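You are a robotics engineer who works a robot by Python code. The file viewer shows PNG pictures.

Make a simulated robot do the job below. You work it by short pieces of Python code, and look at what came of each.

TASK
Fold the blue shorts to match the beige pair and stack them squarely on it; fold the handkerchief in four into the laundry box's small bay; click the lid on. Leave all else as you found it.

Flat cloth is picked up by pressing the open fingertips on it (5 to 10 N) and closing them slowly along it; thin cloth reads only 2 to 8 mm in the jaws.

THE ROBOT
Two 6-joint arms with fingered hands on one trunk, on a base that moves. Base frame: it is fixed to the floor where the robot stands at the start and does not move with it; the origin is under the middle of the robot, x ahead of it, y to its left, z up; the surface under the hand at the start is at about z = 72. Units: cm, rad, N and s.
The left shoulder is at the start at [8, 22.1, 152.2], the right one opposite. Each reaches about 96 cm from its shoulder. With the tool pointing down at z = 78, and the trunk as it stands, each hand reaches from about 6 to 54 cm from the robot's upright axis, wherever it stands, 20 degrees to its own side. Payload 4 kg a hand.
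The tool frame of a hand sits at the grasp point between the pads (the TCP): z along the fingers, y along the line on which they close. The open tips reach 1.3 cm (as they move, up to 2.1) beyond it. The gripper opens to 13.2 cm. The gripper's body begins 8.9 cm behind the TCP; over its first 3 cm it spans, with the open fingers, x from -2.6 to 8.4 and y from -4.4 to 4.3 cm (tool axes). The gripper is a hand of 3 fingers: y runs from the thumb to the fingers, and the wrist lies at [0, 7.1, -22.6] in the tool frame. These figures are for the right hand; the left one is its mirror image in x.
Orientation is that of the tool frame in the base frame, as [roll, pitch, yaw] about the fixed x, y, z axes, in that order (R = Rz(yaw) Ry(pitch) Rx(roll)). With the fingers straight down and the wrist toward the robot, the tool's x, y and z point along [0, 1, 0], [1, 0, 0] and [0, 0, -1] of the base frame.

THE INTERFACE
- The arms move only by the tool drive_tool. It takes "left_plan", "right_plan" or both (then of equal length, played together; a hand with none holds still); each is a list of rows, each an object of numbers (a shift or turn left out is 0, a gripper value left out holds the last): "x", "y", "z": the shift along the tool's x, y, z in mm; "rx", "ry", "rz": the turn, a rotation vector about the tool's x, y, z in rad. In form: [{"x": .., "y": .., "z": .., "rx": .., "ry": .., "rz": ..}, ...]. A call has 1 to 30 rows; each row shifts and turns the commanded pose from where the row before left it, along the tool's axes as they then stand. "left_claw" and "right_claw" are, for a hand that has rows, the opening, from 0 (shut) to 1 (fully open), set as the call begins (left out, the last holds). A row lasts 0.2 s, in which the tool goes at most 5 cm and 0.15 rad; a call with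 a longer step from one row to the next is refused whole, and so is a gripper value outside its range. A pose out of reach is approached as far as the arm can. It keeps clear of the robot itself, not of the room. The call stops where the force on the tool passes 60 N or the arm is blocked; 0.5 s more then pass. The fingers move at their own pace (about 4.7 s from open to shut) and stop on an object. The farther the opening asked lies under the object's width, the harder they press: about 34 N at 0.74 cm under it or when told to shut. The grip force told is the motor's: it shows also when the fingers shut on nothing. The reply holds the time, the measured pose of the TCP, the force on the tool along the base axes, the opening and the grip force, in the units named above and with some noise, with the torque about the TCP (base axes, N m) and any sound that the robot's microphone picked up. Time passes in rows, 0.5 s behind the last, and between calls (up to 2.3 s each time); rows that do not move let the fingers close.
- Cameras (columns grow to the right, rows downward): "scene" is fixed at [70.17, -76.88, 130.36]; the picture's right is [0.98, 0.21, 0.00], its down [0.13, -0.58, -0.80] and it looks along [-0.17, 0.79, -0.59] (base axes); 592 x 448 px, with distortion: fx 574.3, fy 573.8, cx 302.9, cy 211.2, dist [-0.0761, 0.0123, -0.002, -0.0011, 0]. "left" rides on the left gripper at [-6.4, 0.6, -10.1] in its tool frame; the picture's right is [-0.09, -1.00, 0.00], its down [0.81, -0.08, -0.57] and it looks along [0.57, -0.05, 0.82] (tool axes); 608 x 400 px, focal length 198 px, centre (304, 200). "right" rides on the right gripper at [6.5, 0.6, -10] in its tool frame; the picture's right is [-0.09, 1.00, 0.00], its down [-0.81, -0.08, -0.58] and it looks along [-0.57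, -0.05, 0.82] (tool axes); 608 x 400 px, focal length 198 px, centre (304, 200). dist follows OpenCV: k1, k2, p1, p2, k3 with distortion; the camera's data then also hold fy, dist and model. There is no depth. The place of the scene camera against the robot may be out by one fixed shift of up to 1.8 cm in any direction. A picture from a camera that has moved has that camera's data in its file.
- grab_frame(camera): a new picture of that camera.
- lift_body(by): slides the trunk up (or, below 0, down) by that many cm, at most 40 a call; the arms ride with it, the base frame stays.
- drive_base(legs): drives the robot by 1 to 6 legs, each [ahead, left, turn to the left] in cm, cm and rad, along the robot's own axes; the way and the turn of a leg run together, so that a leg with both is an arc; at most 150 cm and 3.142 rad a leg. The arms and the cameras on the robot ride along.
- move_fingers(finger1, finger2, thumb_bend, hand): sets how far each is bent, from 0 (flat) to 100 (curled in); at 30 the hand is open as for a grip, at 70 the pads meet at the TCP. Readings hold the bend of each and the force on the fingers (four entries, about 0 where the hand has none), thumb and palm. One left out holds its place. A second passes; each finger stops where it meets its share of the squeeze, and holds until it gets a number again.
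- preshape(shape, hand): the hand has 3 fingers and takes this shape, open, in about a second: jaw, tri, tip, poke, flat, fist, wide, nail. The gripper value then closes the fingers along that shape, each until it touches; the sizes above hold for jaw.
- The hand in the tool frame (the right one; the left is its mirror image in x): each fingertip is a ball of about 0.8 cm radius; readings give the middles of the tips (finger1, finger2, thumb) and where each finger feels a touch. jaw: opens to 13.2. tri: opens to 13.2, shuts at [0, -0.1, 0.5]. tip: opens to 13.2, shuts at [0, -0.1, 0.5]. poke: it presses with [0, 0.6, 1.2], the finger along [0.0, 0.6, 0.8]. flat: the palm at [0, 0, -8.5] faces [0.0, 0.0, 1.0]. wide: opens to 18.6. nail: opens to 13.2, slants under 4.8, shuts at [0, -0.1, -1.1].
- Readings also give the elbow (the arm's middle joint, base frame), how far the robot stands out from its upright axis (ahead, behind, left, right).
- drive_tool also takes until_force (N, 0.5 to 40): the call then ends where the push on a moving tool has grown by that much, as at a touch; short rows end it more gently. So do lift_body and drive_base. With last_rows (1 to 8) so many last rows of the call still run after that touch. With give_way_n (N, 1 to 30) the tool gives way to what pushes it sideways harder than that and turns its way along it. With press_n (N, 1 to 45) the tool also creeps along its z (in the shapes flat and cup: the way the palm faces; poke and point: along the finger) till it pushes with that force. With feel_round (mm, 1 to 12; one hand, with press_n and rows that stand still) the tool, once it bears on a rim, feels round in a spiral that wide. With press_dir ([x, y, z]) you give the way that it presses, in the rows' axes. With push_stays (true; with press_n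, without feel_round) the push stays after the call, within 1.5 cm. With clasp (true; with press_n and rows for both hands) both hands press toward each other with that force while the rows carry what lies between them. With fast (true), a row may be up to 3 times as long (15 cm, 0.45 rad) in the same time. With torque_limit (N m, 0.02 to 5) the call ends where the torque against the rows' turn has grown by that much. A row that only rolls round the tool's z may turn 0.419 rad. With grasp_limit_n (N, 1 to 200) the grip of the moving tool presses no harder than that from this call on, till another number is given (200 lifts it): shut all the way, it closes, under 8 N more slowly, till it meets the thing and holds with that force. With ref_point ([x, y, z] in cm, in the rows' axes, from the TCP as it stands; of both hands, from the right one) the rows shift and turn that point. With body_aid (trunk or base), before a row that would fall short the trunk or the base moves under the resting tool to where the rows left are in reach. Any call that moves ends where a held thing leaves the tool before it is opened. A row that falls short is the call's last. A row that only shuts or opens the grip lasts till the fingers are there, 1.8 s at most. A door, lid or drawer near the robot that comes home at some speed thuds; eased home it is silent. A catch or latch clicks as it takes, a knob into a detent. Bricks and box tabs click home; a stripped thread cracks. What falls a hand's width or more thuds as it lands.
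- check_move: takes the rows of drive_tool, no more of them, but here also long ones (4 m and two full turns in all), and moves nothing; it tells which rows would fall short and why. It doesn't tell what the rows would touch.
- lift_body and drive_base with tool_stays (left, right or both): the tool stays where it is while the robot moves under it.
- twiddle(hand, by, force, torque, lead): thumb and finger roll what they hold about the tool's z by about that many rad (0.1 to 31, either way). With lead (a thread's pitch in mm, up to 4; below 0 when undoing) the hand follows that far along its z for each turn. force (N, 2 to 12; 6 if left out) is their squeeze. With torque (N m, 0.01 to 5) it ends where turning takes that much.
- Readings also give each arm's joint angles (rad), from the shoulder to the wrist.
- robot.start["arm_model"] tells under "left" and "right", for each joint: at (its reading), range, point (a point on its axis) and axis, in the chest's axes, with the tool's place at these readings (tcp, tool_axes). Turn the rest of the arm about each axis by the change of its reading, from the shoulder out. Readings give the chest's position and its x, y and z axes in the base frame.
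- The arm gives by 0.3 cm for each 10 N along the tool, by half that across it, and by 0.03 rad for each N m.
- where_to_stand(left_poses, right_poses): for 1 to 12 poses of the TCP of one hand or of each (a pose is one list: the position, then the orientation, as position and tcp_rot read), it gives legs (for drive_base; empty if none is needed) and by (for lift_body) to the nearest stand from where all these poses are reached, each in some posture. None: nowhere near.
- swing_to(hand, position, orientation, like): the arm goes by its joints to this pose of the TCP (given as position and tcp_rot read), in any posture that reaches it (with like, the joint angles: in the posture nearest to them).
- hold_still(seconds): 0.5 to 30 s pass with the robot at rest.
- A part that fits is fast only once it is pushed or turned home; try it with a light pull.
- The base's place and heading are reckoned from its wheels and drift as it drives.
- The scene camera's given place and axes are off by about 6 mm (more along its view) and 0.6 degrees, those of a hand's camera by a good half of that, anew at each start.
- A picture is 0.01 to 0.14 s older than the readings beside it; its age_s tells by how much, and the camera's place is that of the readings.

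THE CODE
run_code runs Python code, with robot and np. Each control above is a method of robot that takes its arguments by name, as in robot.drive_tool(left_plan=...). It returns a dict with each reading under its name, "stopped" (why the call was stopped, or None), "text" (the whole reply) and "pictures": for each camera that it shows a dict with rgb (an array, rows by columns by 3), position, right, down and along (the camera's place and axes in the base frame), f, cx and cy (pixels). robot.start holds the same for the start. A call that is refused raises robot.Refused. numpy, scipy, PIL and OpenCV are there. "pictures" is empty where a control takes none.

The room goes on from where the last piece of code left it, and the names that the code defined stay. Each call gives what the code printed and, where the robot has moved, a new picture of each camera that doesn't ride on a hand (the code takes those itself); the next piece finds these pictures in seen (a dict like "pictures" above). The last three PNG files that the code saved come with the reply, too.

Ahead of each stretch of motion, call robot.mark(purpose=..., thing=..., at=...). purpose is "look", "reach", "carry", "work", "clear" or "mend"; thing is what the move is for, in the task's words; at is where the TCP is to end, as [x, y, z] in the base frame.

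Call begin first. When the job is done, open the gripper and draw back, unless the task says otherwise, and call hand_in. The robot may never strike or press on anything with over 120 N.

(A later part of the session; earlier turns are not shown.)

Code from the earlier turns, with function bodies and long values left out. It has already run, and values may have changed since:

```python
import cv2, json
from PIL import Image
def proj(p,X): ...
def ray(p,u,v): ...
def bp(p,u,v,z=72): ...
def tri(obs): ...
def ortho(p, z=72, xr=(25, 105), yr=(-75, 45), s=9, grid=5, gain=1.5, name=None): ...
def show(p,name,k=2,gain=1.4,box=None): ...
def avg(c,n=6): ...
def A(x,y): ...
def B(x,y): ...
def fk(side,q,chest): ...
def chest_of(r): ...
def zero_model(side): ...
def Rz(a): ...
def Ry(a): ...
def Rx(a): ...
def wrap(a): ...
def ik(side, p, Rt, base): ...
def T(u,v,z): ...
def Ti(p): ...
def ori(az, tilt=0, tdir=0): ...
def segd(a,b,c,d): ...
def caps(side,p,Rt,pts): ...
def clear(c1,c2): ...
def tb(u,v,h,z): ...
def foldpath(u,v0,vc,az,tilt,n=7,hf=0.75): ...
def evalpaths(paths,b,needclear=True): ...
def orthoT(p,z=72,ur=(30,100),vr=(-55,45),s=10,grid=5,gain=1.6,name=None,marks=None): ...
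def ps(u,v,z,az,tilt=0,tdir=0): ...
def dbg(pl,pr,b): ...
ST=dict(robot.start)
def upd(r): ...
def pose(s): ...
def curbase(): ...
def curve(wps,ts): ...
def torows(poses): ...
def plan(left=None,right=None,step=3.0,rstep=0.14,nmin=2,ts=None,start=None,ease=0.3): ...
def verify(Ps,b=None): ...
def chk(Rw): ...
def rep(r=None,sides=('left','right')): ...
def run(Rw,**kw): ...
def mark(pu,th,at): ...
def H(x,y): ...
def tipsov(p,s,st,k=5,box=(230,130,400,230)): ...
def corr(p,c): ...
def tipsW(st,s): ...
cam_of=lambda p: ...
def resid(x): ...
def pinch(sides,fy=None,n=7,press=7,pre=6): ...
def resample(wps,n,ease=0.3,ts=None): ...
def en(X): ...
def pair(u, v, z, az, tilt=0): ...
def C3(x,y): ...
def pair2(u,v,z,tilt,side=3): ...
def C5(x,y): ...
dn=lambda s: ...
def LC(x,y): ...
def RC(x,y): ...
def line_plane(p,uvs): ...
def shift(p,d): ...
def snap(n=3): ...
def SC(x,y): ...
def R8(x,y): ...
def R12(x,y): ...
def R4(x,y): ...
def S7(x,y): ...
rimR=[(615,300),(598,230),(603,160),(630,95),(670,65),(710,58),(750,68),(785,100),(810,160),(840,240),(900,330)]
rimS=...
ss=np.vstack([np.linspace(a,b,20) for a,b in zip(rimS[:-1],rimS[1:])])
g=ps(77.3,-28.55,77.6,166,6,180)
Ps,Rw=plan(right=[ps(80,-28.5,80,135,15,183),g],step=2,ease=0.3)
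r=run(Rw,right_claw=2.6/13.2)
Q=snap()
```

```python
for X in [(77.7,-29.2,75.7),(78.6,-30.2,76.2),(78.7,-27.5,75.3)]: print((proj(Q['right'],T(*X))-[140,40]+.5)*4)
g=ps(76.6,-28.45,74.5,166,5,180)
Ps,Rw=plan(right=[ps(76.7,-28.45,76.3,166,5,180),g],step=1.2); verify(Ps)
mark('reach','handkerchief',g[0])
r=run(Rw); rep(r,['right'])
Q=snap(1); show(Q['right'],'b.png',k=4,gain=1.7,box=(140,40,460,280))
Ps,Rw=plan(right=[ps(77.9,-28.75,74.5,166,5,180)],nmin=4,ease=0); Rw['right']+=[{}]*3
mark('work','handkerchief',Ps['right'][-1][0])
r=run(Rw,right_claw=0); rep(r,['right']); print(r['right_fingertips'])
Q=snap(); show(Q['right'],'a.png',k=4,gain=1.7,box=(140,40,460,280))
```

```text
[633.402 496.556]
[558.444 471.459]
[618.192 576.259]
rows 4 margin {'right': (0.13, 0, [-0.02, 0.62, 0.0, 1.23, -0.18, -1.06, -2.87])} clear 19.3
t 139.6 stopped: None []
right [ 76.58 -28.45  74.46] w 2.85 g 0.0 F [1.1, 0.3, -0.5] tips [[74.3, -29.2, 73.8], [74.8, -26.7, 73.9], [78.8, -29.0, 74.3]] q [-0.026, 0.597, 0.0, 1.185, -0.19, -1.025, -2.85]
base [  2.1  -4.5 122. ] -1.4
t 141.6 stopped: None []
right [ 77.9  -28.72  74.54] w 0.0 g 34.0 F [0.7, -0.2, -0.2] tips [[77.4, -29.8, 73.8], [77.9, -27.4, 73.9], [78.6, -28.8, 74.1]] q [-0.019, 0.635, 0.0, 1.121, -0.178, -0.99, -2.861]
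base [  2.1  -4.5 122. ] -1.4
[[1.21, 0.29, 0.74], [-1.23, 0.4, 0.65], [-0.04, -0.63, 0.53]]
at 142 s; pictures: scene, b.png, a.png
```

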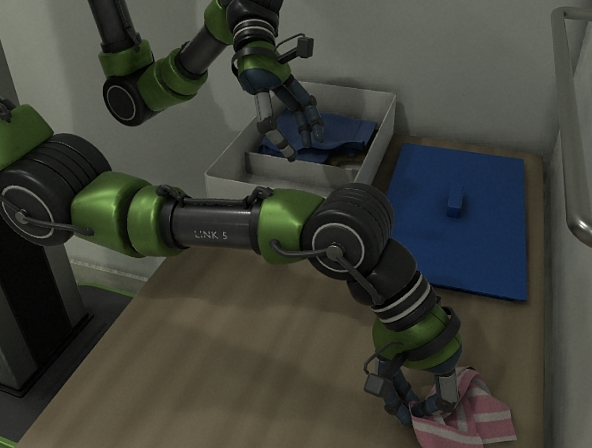

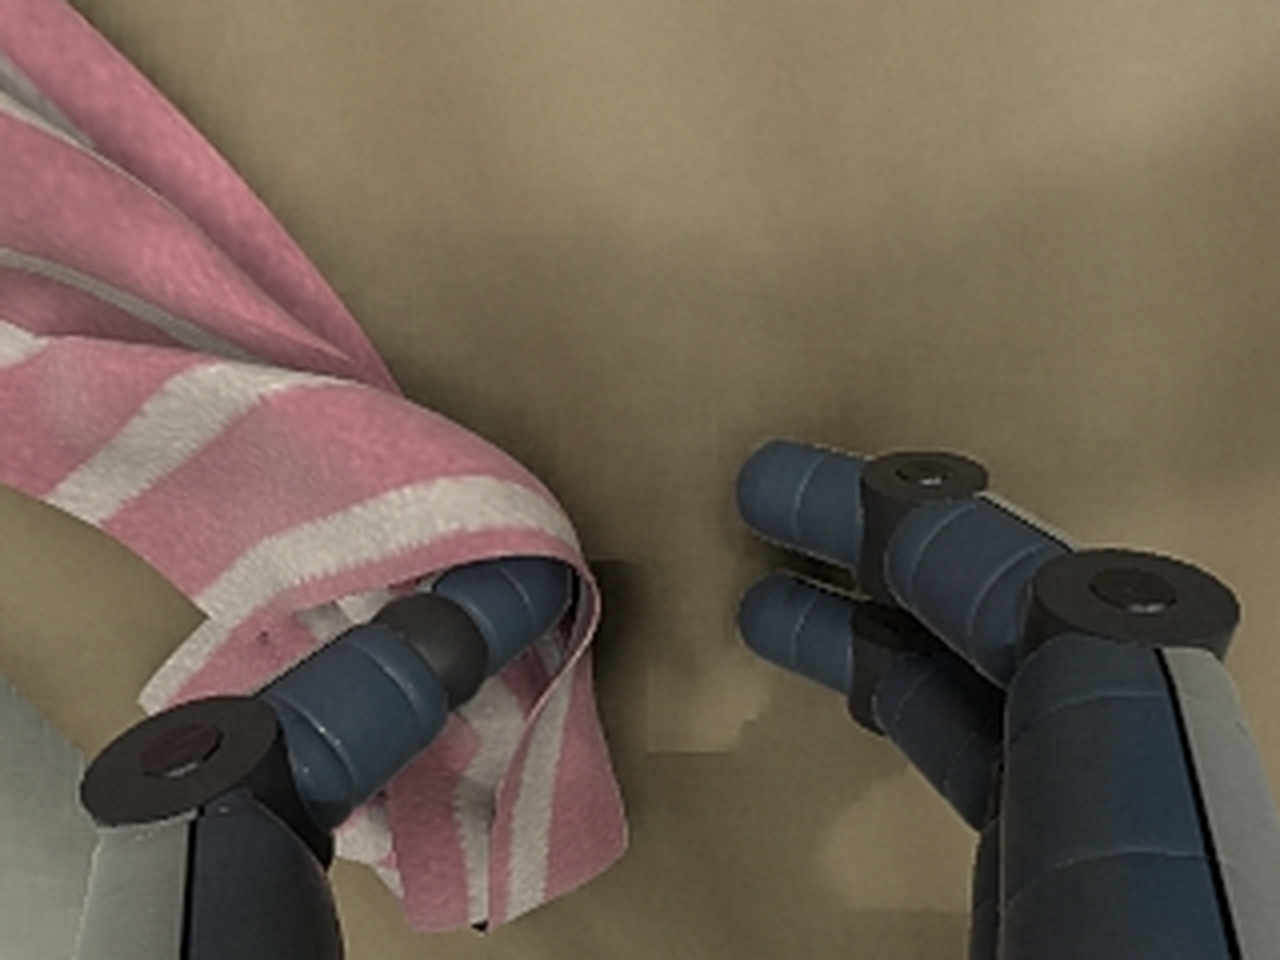

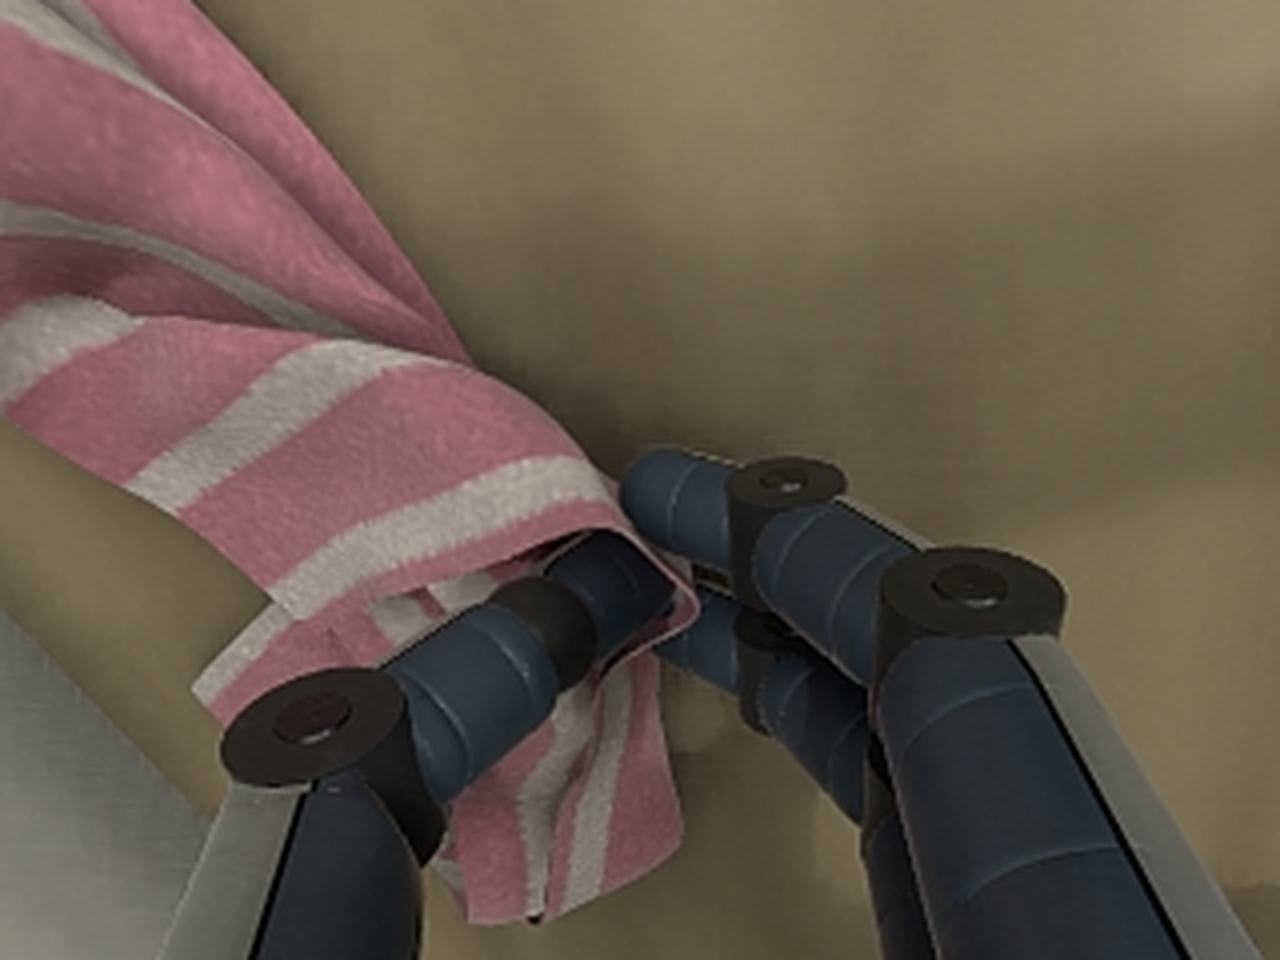

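```python
g=ps(60,-29,90,163,10,180)
Ps,Rw=plan(right=[ps(76.5,-28.7,80,166,6,180),ps(70,-28.8,87,165,8,180),g],step=2.5,ease=0.6); verify(Ps); chk(Rw)
mark('work','handkerchief',g[0]+[0,0,14])
r=run(Rw); rep(r,['right'])
r=upd(robot.lift_body(by=14,tool_stays='left')); rep(r)
Q=snap(); show(Q['right'],'a.png',gain=1.7); show(Q['left'],'b.png',gain=1.7); show(Q['scene'],'c.png',k=3,gain=2,box=(60,100,460,448))
```

```text
rows 15 margin {'right': (0.09, 15, [-0.02, 0.31, 0.0, 2.12, -0.19, -1.58, -2.92])} clear 19.2
every row is in reach
right fingertips at the last pose, as now bent (base frame): [[56.2, -35.7, 89.2], [57.1, -33.4, 89.2], [57.3, -34.9, 89.6]]
t 145.3 stopped: None []
right [ 59.92 -28.95  89.96] w 0.0 g 33.5 F [1.3, 0.9, 0.0] tips [[59.4, -30.1, 89.2], [60.1, -27.7, 89.4], [60.5, -29.1, 89.7]] q [-0.021, 0.307, 0.0, 2.135, -0.187, -1.588, -2.915]
base [  2.   -4.5 122. ] -1.4
t 147.9 stopped: None []
left [55.02 -0.01 88.88] w 5.2 g 0.0 F [-0.1, -1.0, -1.5] tips [[56.7, 3.2, 88.7], [54.7, 3.2, 87.3], [54.8, -3.5, 89.1]] q [-0.155, -0.089, 0.0, 2.014, 0.822, -1.314, 1.482]
right [ 59.9  -28.98 103.83] w 0.0 g 34.4 F [1.4, 0.2, -0.3] tips [[59.4, -30.1, 103.1], [60.1, -27.7, 103.3], [60.4, -29.1, 103.5]] q [-0.019, 0.309, 0.0, 2.136, -0.185, -1.592, -2.916]
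base [  2.   -4.5 135.8] -1.4
at 148 s; pictures: scene, a.png, b.png, c.png
```

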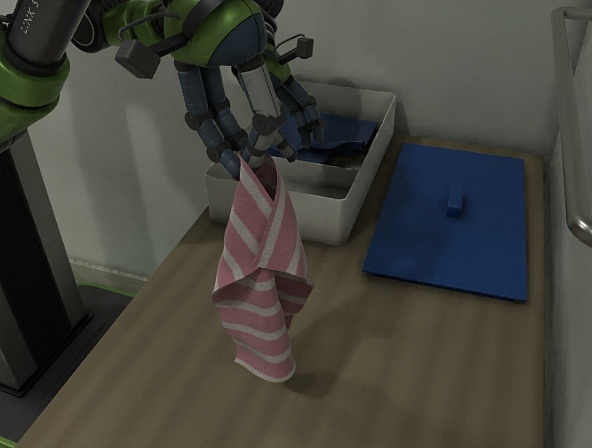

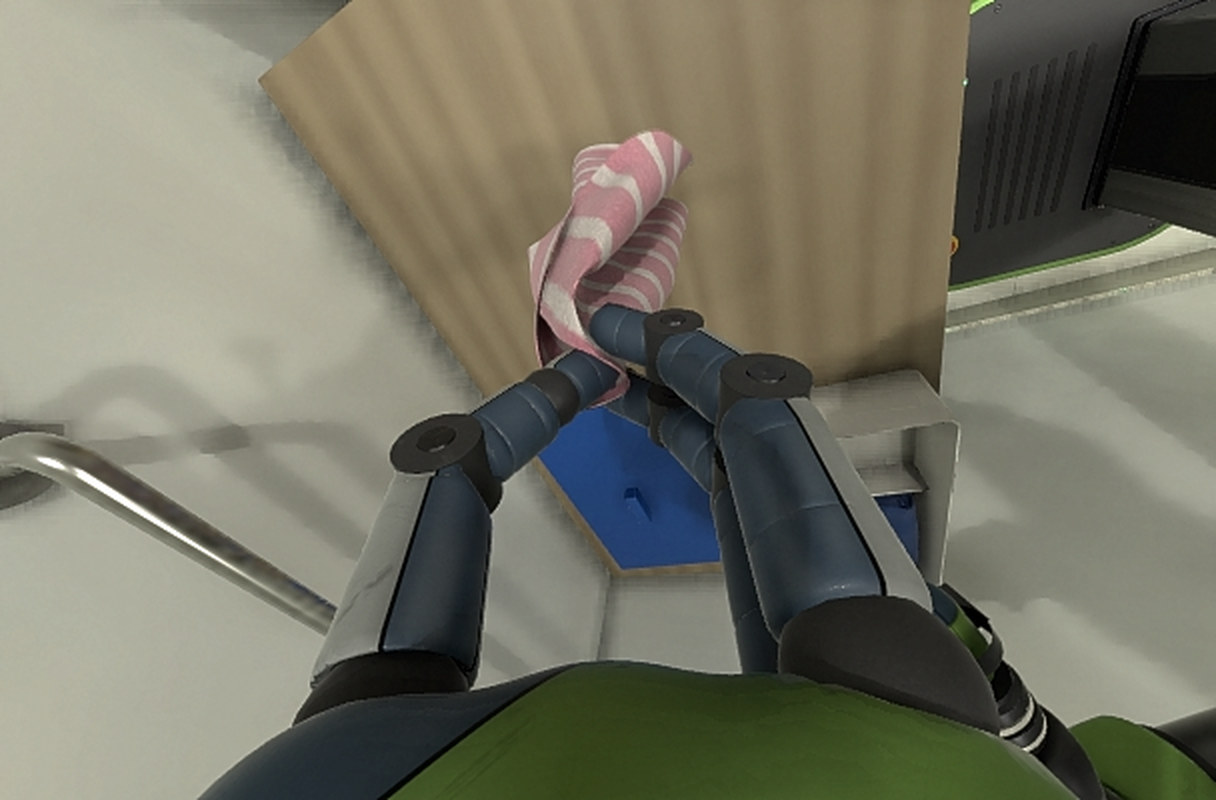

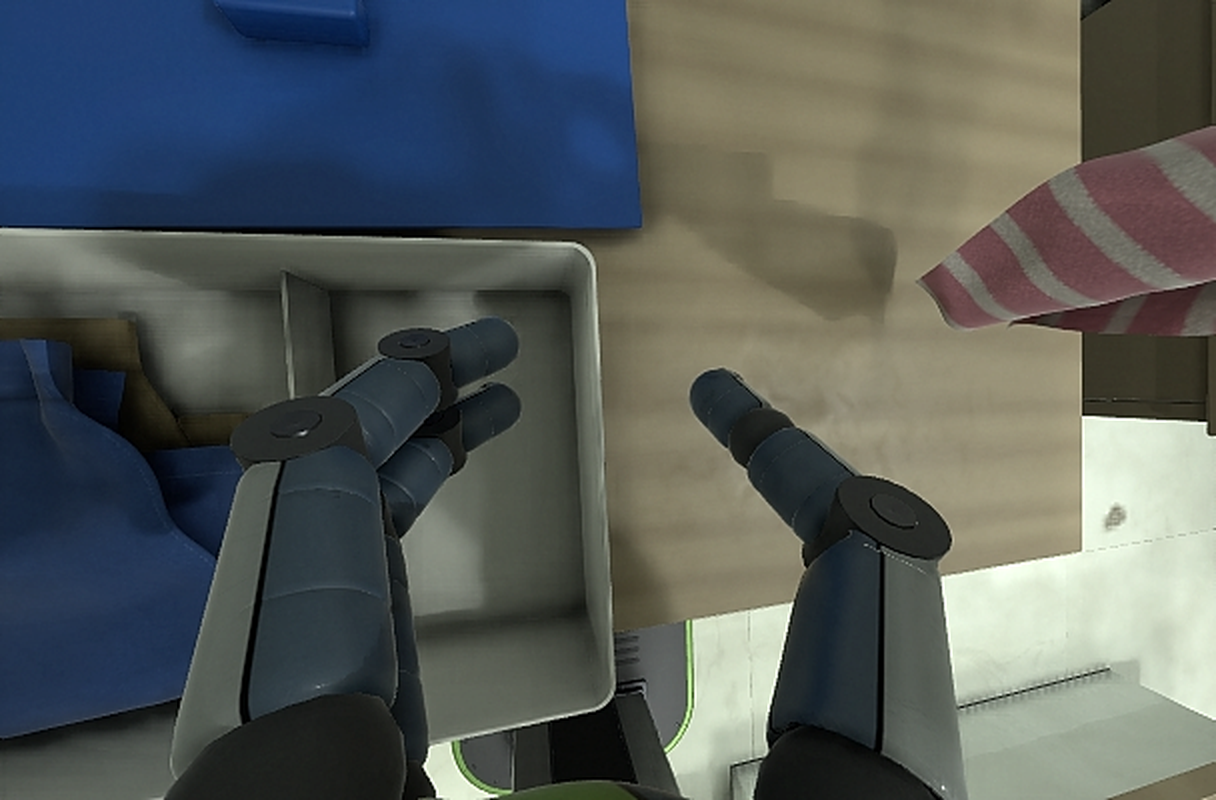

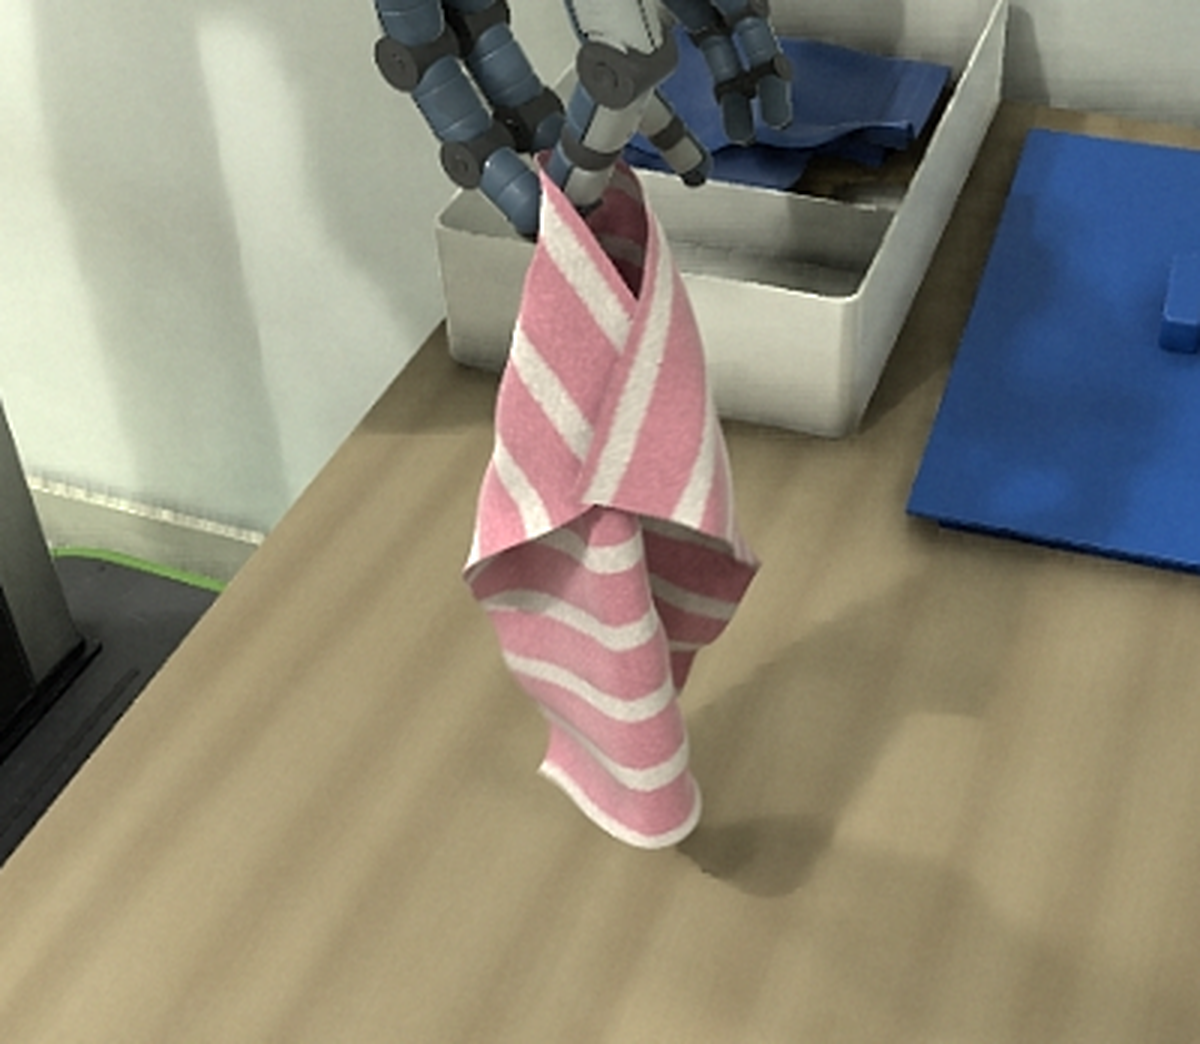

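```python
def S3(x,y): return (Q['scene'],60+x/3-.5,100+y/3-.5)
show(Q['right'],'a.png',k=8,gain=1.5,box=(240,50,370,190)); show(Q['left'],'b.png',k=7,gain=2,box=(440,50,608,190))
ims=[]
def epi(pa,uv,pb,k,box,ds=np.linspace(10,70,40)):
    X=pa['position']+ray(pa,*uv)*ds[:,None]; return ((proj(pb,X)-box[:2]+.5)*k),X
im=np.array(Image.open('a.png'))
for (pa,uv,col) in [(Q['left'],H(918,282),(255,0,0)),(Q['scene'],S3(540,768)[1:],(0,255,0)),(Q['scene'],S3(580,503)[1:],(0,0,255)),(Q['left'],H(1008,322),(255,255,0))]:
    q,X=epi(pa,uv,Q['right'],8,np.array((240,50))); q=q[np.isfinite(q).all(1)]; cv2.polylines(im,[q.round().astype(np.int32)],False,col,1)
Image.fromarray(im).save('a.png')
G=pose('right')[0]
X=Q['left']['position']+ray(Q['left'],*H(918,282))*np.arange(26,42,2)[:,None]
for x in X: print(np.round(Ti(x),1),round(np.linalg.norm(x-G),1),(proj(Q['scene'],x)-[60,100])*3)
```

```text
[ 59.7 -17.3  84. ] 23.0 [696.294 451.546]
[ 60.  -18.8  82.8] 23.4 [692.994 499.166]
[ 60.4 -20.3  81.5] 23.9 [689.654 547.364]
[ 60.7 -21.8  80.2] 24.7 [686.274 596.132]
[ 61.1 -23.3  79. ] 25.5 [682.854 645.462]
[ 61.4 -24.9  77.7] 26.5 [679.395 695.344]
[ 61.8 -26.4  76.4] 27.6 [675.898 745.769]
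[ 62.1 -27.9  75.1] 28.8 [672.364 796.726]
at 148 s; pictures: b.png, a.png
```

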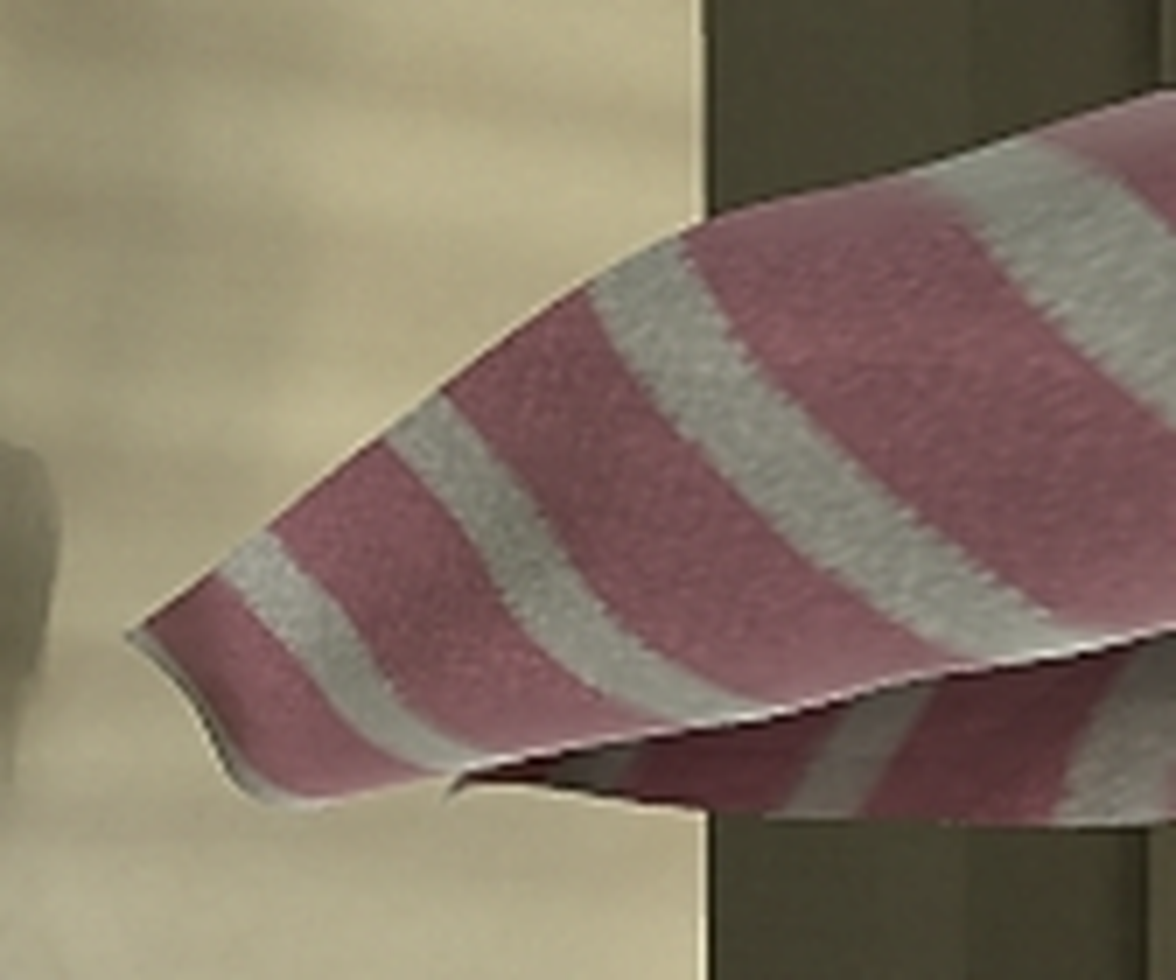

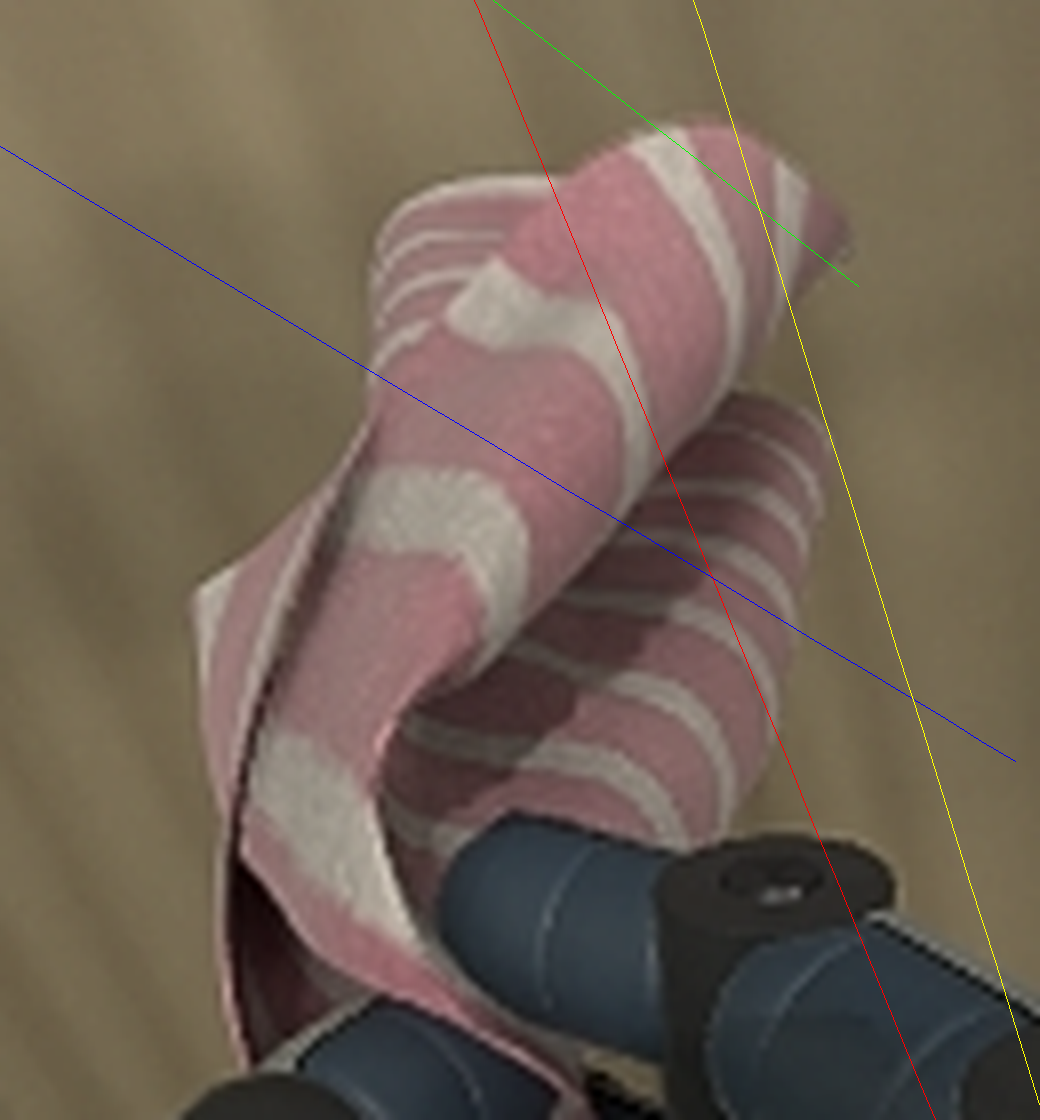

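```python
X,e=tri([S3(540,768),(Q['left'],440+447/7-.5,50+795/7-.5)]); C3r=Ti(X)-Ti(G); print('C3',Ti(X),e,C3r)
def hor(u,v,z,az,pitch,ysign):
    # fingers point to azimuth az, pitched down; tool y horizontal, to the left (+1) or right (-1)
    return ps(u,v,z,az+90*ysign,90-pitch,az+180)
gR=ps(59,-24,106,120,10,180)
c=np.array([59,-24,106])+Rz(np.radians(-43))@C3r; print(c)
dirv=np.array([np.cos(np.radians(-43)),np.sin(np.radians(-43)),0])
pre=c-6*dirv+[0,0,3.5]
gL=hor(*pre,-43,25,1)
Ps,Rw=plan(left=[ps(52,-7,88,70,50,150),gL],right=[ps(59.5,-27,105.5,141,10,180),gR],step=2,rstep=0.08,ease=0.6); verify(Ps); chk(Rw)
dbg([gL,hor(*(c+dirv+[0,0,1.2]),-43,25,1)],[gR,gR],curbase())
```

```text
C3 [ 57.905 -30.887  78.93 ] [array([0.1, 0.1]), array([0. , 0.1])] [ -1.999  -1.905 -24.9  ]
[ 56.239 -24.03   81.1  ]
rows 15 margin {'left': (0.55, 2, [-0.18, -0.12, 0.0, 2.01, 0.85, -1.28, 1.41]), 'right': (0.09, 15, [-0.23, 0.43, 0.0, 2.04, -0.74, -1.92, -2.29])} clear 12.2
every row is in reach
left fingertips at the last pose, as now bent (base frame): [[52.9, -23.3, 85.5], [52.2, -22.6, 83.3], [47.3, -27.4, 84.4]]
right fingertips at the last pose, as now bent (base frame): [[55.3, -29.8, 105.3], [57.4, -28.8, 105.6], [56.7, -30.1, 105.7]]
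0 l [-0.5  -0.04  1.6   1.18 -1.01  0.5 ] m0.96 E[12. 16. 98.] r [-0.23  0.43  2.04 -0.74 -1.92 -2.29] m0.09 E[ 28. -23. 103.] cl 12.2
1 l [-0.54  0.16  1.3   1.24 -0.94  0.4 ] m0.94 E[18. 12. 99.] r [-0.23  0.43  2.04 -0.74 -1.92 -2.29] m0.09 E[ 28. -23. 103.] cl 11.1
at 150 s; pictures: scene
```

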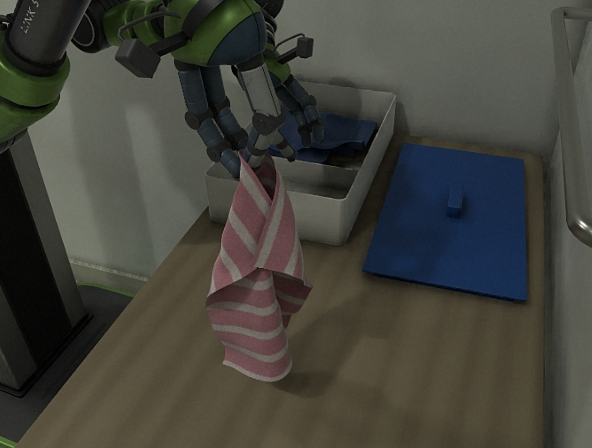

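```python
Q=snap(100)
show(Q['scene'],'s100.png',3,1.0,(60,100,400,380))
show(Q['left'],'l100.png',2)
show(Q['right'],'r100.png',2)
rep(ST,['left','right'])
```

```text
t 147.9 stopped: None []
left [55.02 -0.01 88.88] w 5.2 g 0.0 F [-0.1, -1.0, -1.5] tips [[56.7, 3.2, 88.7], [54.7, 3.2, 87.3], [54.8, -3.5, 89.1]] q [-0.155, -0.089, 0.0, 2.014, 0.822, -1.314, 1.482]
right [ 59.9  -28.98 103.83] w 0.0 g 34.4 F [1.4, 0.2, -0.3] tips [[59.4, -30.1, 103.1], [60.1, -27.7, 103.3], [60.4, -29.1, 103.5]] q [-0.019, 0.309, 0.0, 2.136, -0.185, -1.592, -2.916]
base [  2.   -4.5 135.8] -1.4
at 150 s; pictures: s100.png, l100.png, r100.png
```

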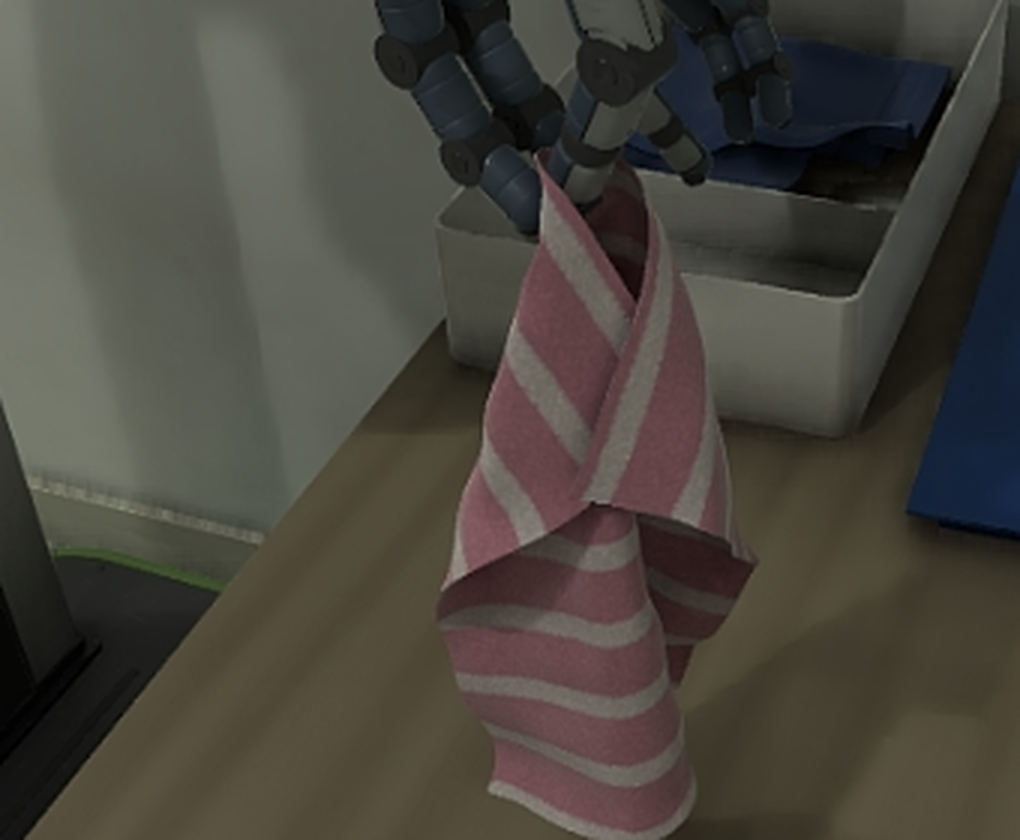

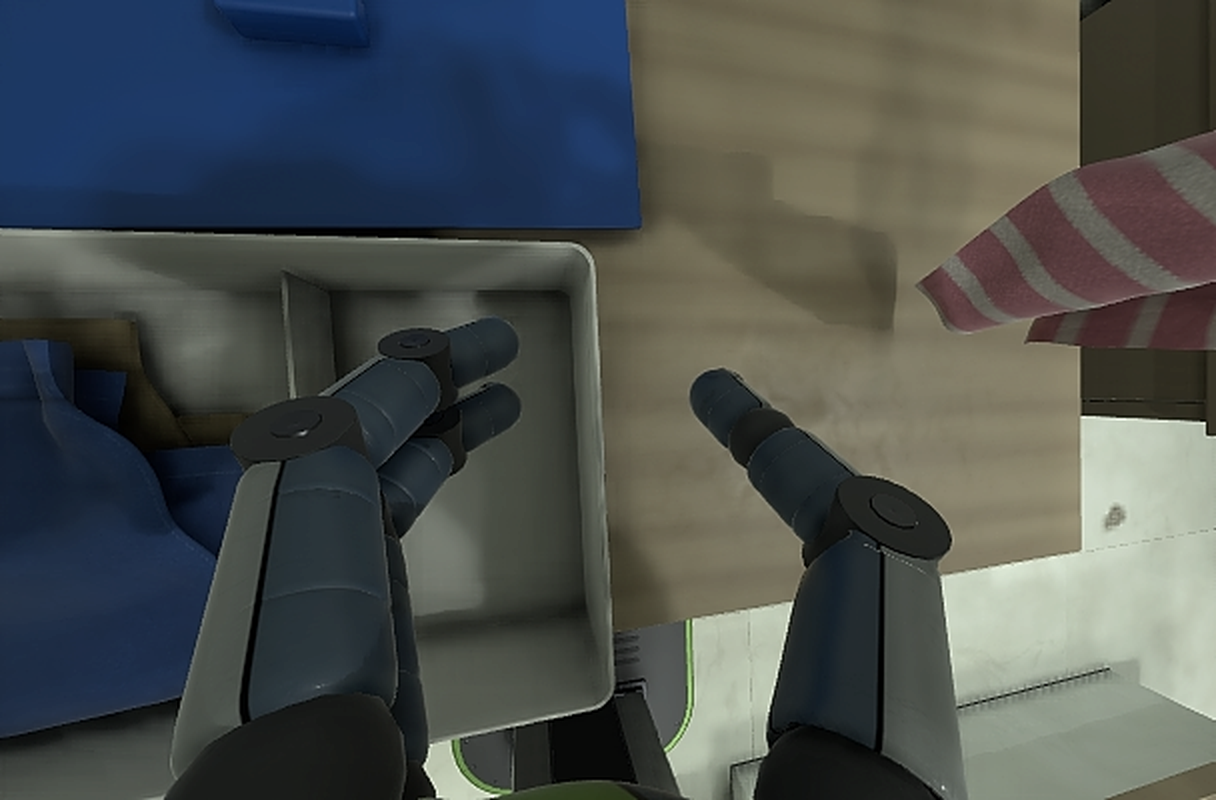

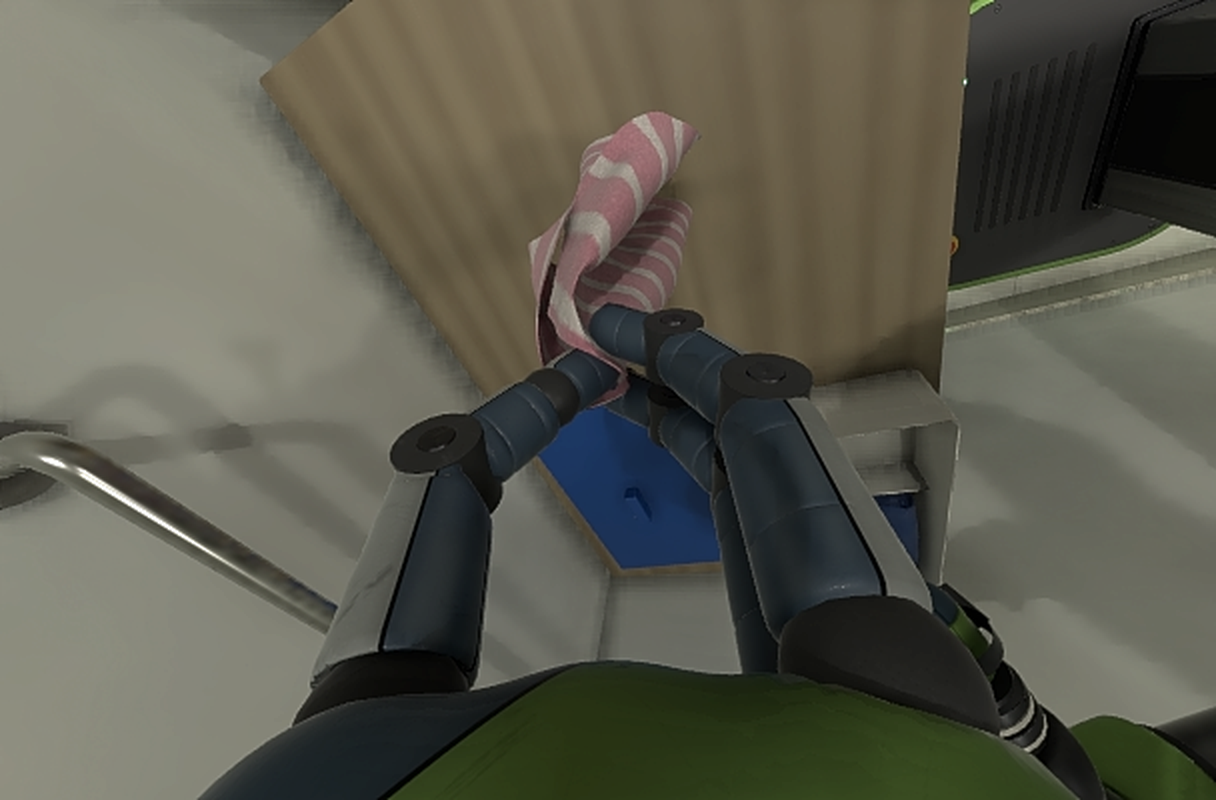

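```python
X,e=tri([S3(490,788),(Q['left'],*H(1027,342)),(Q['right'],*H(700,135))]); print('C3',Ti(X),e)
X2,e=tri([S3(490,788),(Q['left'],*H(1027,342))]); print('C3',Ti(X2),e)
print(Ti(gR[0]),Ti(gL[0]),c,dirv,len(Rw['left']))
verify(Ps); chk(Rw)
```

```text
C3 [ 56.417 -32.042  79.098] [array([ 0.5, -3.1]), array([-2.1,  3. ]), array([-3.7, -1.5])]
C3 [ 56.702 -32.478  79.119] [array([1.2, 0.3]), array([0.4, 0.9])]
[ 59. -24. 106.] [ 51.851 -19.938  84.6  ] [ 56.239 -24.03   81.1  ] [ 0.731 -0.682  0.   ] 15
rows 15 margin {'left': (0.55, 2, [-0.18, -0.12, 0.0, 2.01, 0.85, -1.28, 1.41]), 'right': (0.09, 15, [-0.23, 0.43, 0.0, 2.04, -0.74, -1.92, -2.29])} clear 12.2
every row is in reach
left fingertips at the last pose, as now bent (base frame): [[52.9, -23.3, 85.5], [52.2, -22.6, 83.3], [47.3, -27.4, 84.4]]
right fingertips at the last pose, as now bent (base frame): [[55.3, -29.8, 105.3], [57.4, -28.8, 105.6], [56.7, -30.1, 105.7]]
at 150 s; pictures: scene
```

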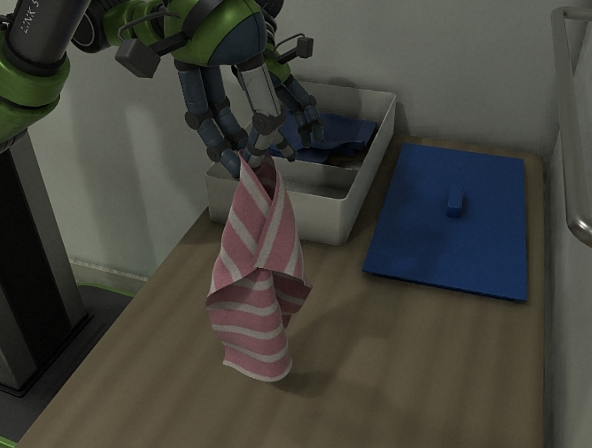

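```python
c=np.array([54.3,-24.2,81.3]); 
pre=c-6*np.array([dirv[0]*np.cos(np.radians(25)),dirv[1]*np.cos(np.radians(25)),-np.sin(np.radians(25))])+np.array([-0.3,0.3,1.0])
gL=hor(*pre,-43,25,1); print(pre)
old=Ps
print([np.round(Ti(p[0]),1).tolist() for p in old['left']])
mid=old['left'][7]
Ps,Rw=plan(left=[(mid[0]+ (gL[0]-old['left'][-1][0])*0.5,mid[1]),gL],right=[old['right'][7],gR],step=2.5,rstep=0.1)
verify(Ps); chk(Rw)
mark('reach','handkerchief corner',gL[0])
r=run(Rw); rep(r)
r=upd(robot.hold_still(seconds=1.0))
Q=snap(5)
show(Q['scene'],'s.png',3,1.2,(60,100,400,420))
show(Q['left'],'l.png',2)
show(Q['right'],'r.png',2)
```

```text
[ 50.023 -20.191  84.836]
[[55.0, -0.0, 88.9], [54.7, -0.5, 88.9], [54.2, -1.2, 88.8], [53.7, -2.1, 88.7], [53.1, -3.2, 88.6], [52.6, -4.6, 88.4], [52.1, -6.1, 88.1], [51.9, -7.7, 87.9], [51.8, -9.5, 87.5], [51.6, -11.3, 87.1], [51.6, -13.2, 86.6], [51.6, -14.9, 86.1], [51.6, -16.5, 85.6], [51.7, -18.0, 85.2], [51.8, -19.1, 84.9], [51.9, -19.9, 84.6]]
rows 11 margin {'left': (0.55, 3, [-0.23, -0.18, 0.0, 2.02, 0.91, -1.21, 1.25]), 'right': (0.09, 11, [-0.23, 0.43, 0.0, 2.04, -0.74, -1.92, -2.29])} clear 10.7
every row is in reach
left fingertips at the last pose, as now bent (base frame): [[51.0, -23.4, 85.7], [50.4, -22.7, 83.5], [45.5, -27.5, 84.7]]
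right fingertips at the last pose, as now bent (base frame): [[55.3, -29.8, 105.3], [57.5, -28.8, 105.6], [56.7, -30.1, 105.7]]
t 153.0 stopped: None []
left [ 50.11 -20.2   84.83] w 5.2 g 0.1 F [-1.3, 0.4, -0.5] tips [[53.1, -18.4, 85.8], [52.4, -17.7, 83.5], [48.0, -23.0, 84.7]] q [-0.539, -0.086, 0.0, 1.662, 1.161, -0.972, 0.529]
right [ 59.01 -23.95 106.07] w 0.0 g 33.9 F [1.6, 0.0, -1.1] tips [[57.9, -24.3, 105.2], [60.0, -23.1, 105.7], [59.3, -24.4, 105.7]] q [-0.234, 0.424, 0.0, 2.053, -0.752, -1.923, -2.299]
base [  2.   -4.5 135.8] -1.4
at 154 s; pictures: scene, s.png, l.png, r.png
```

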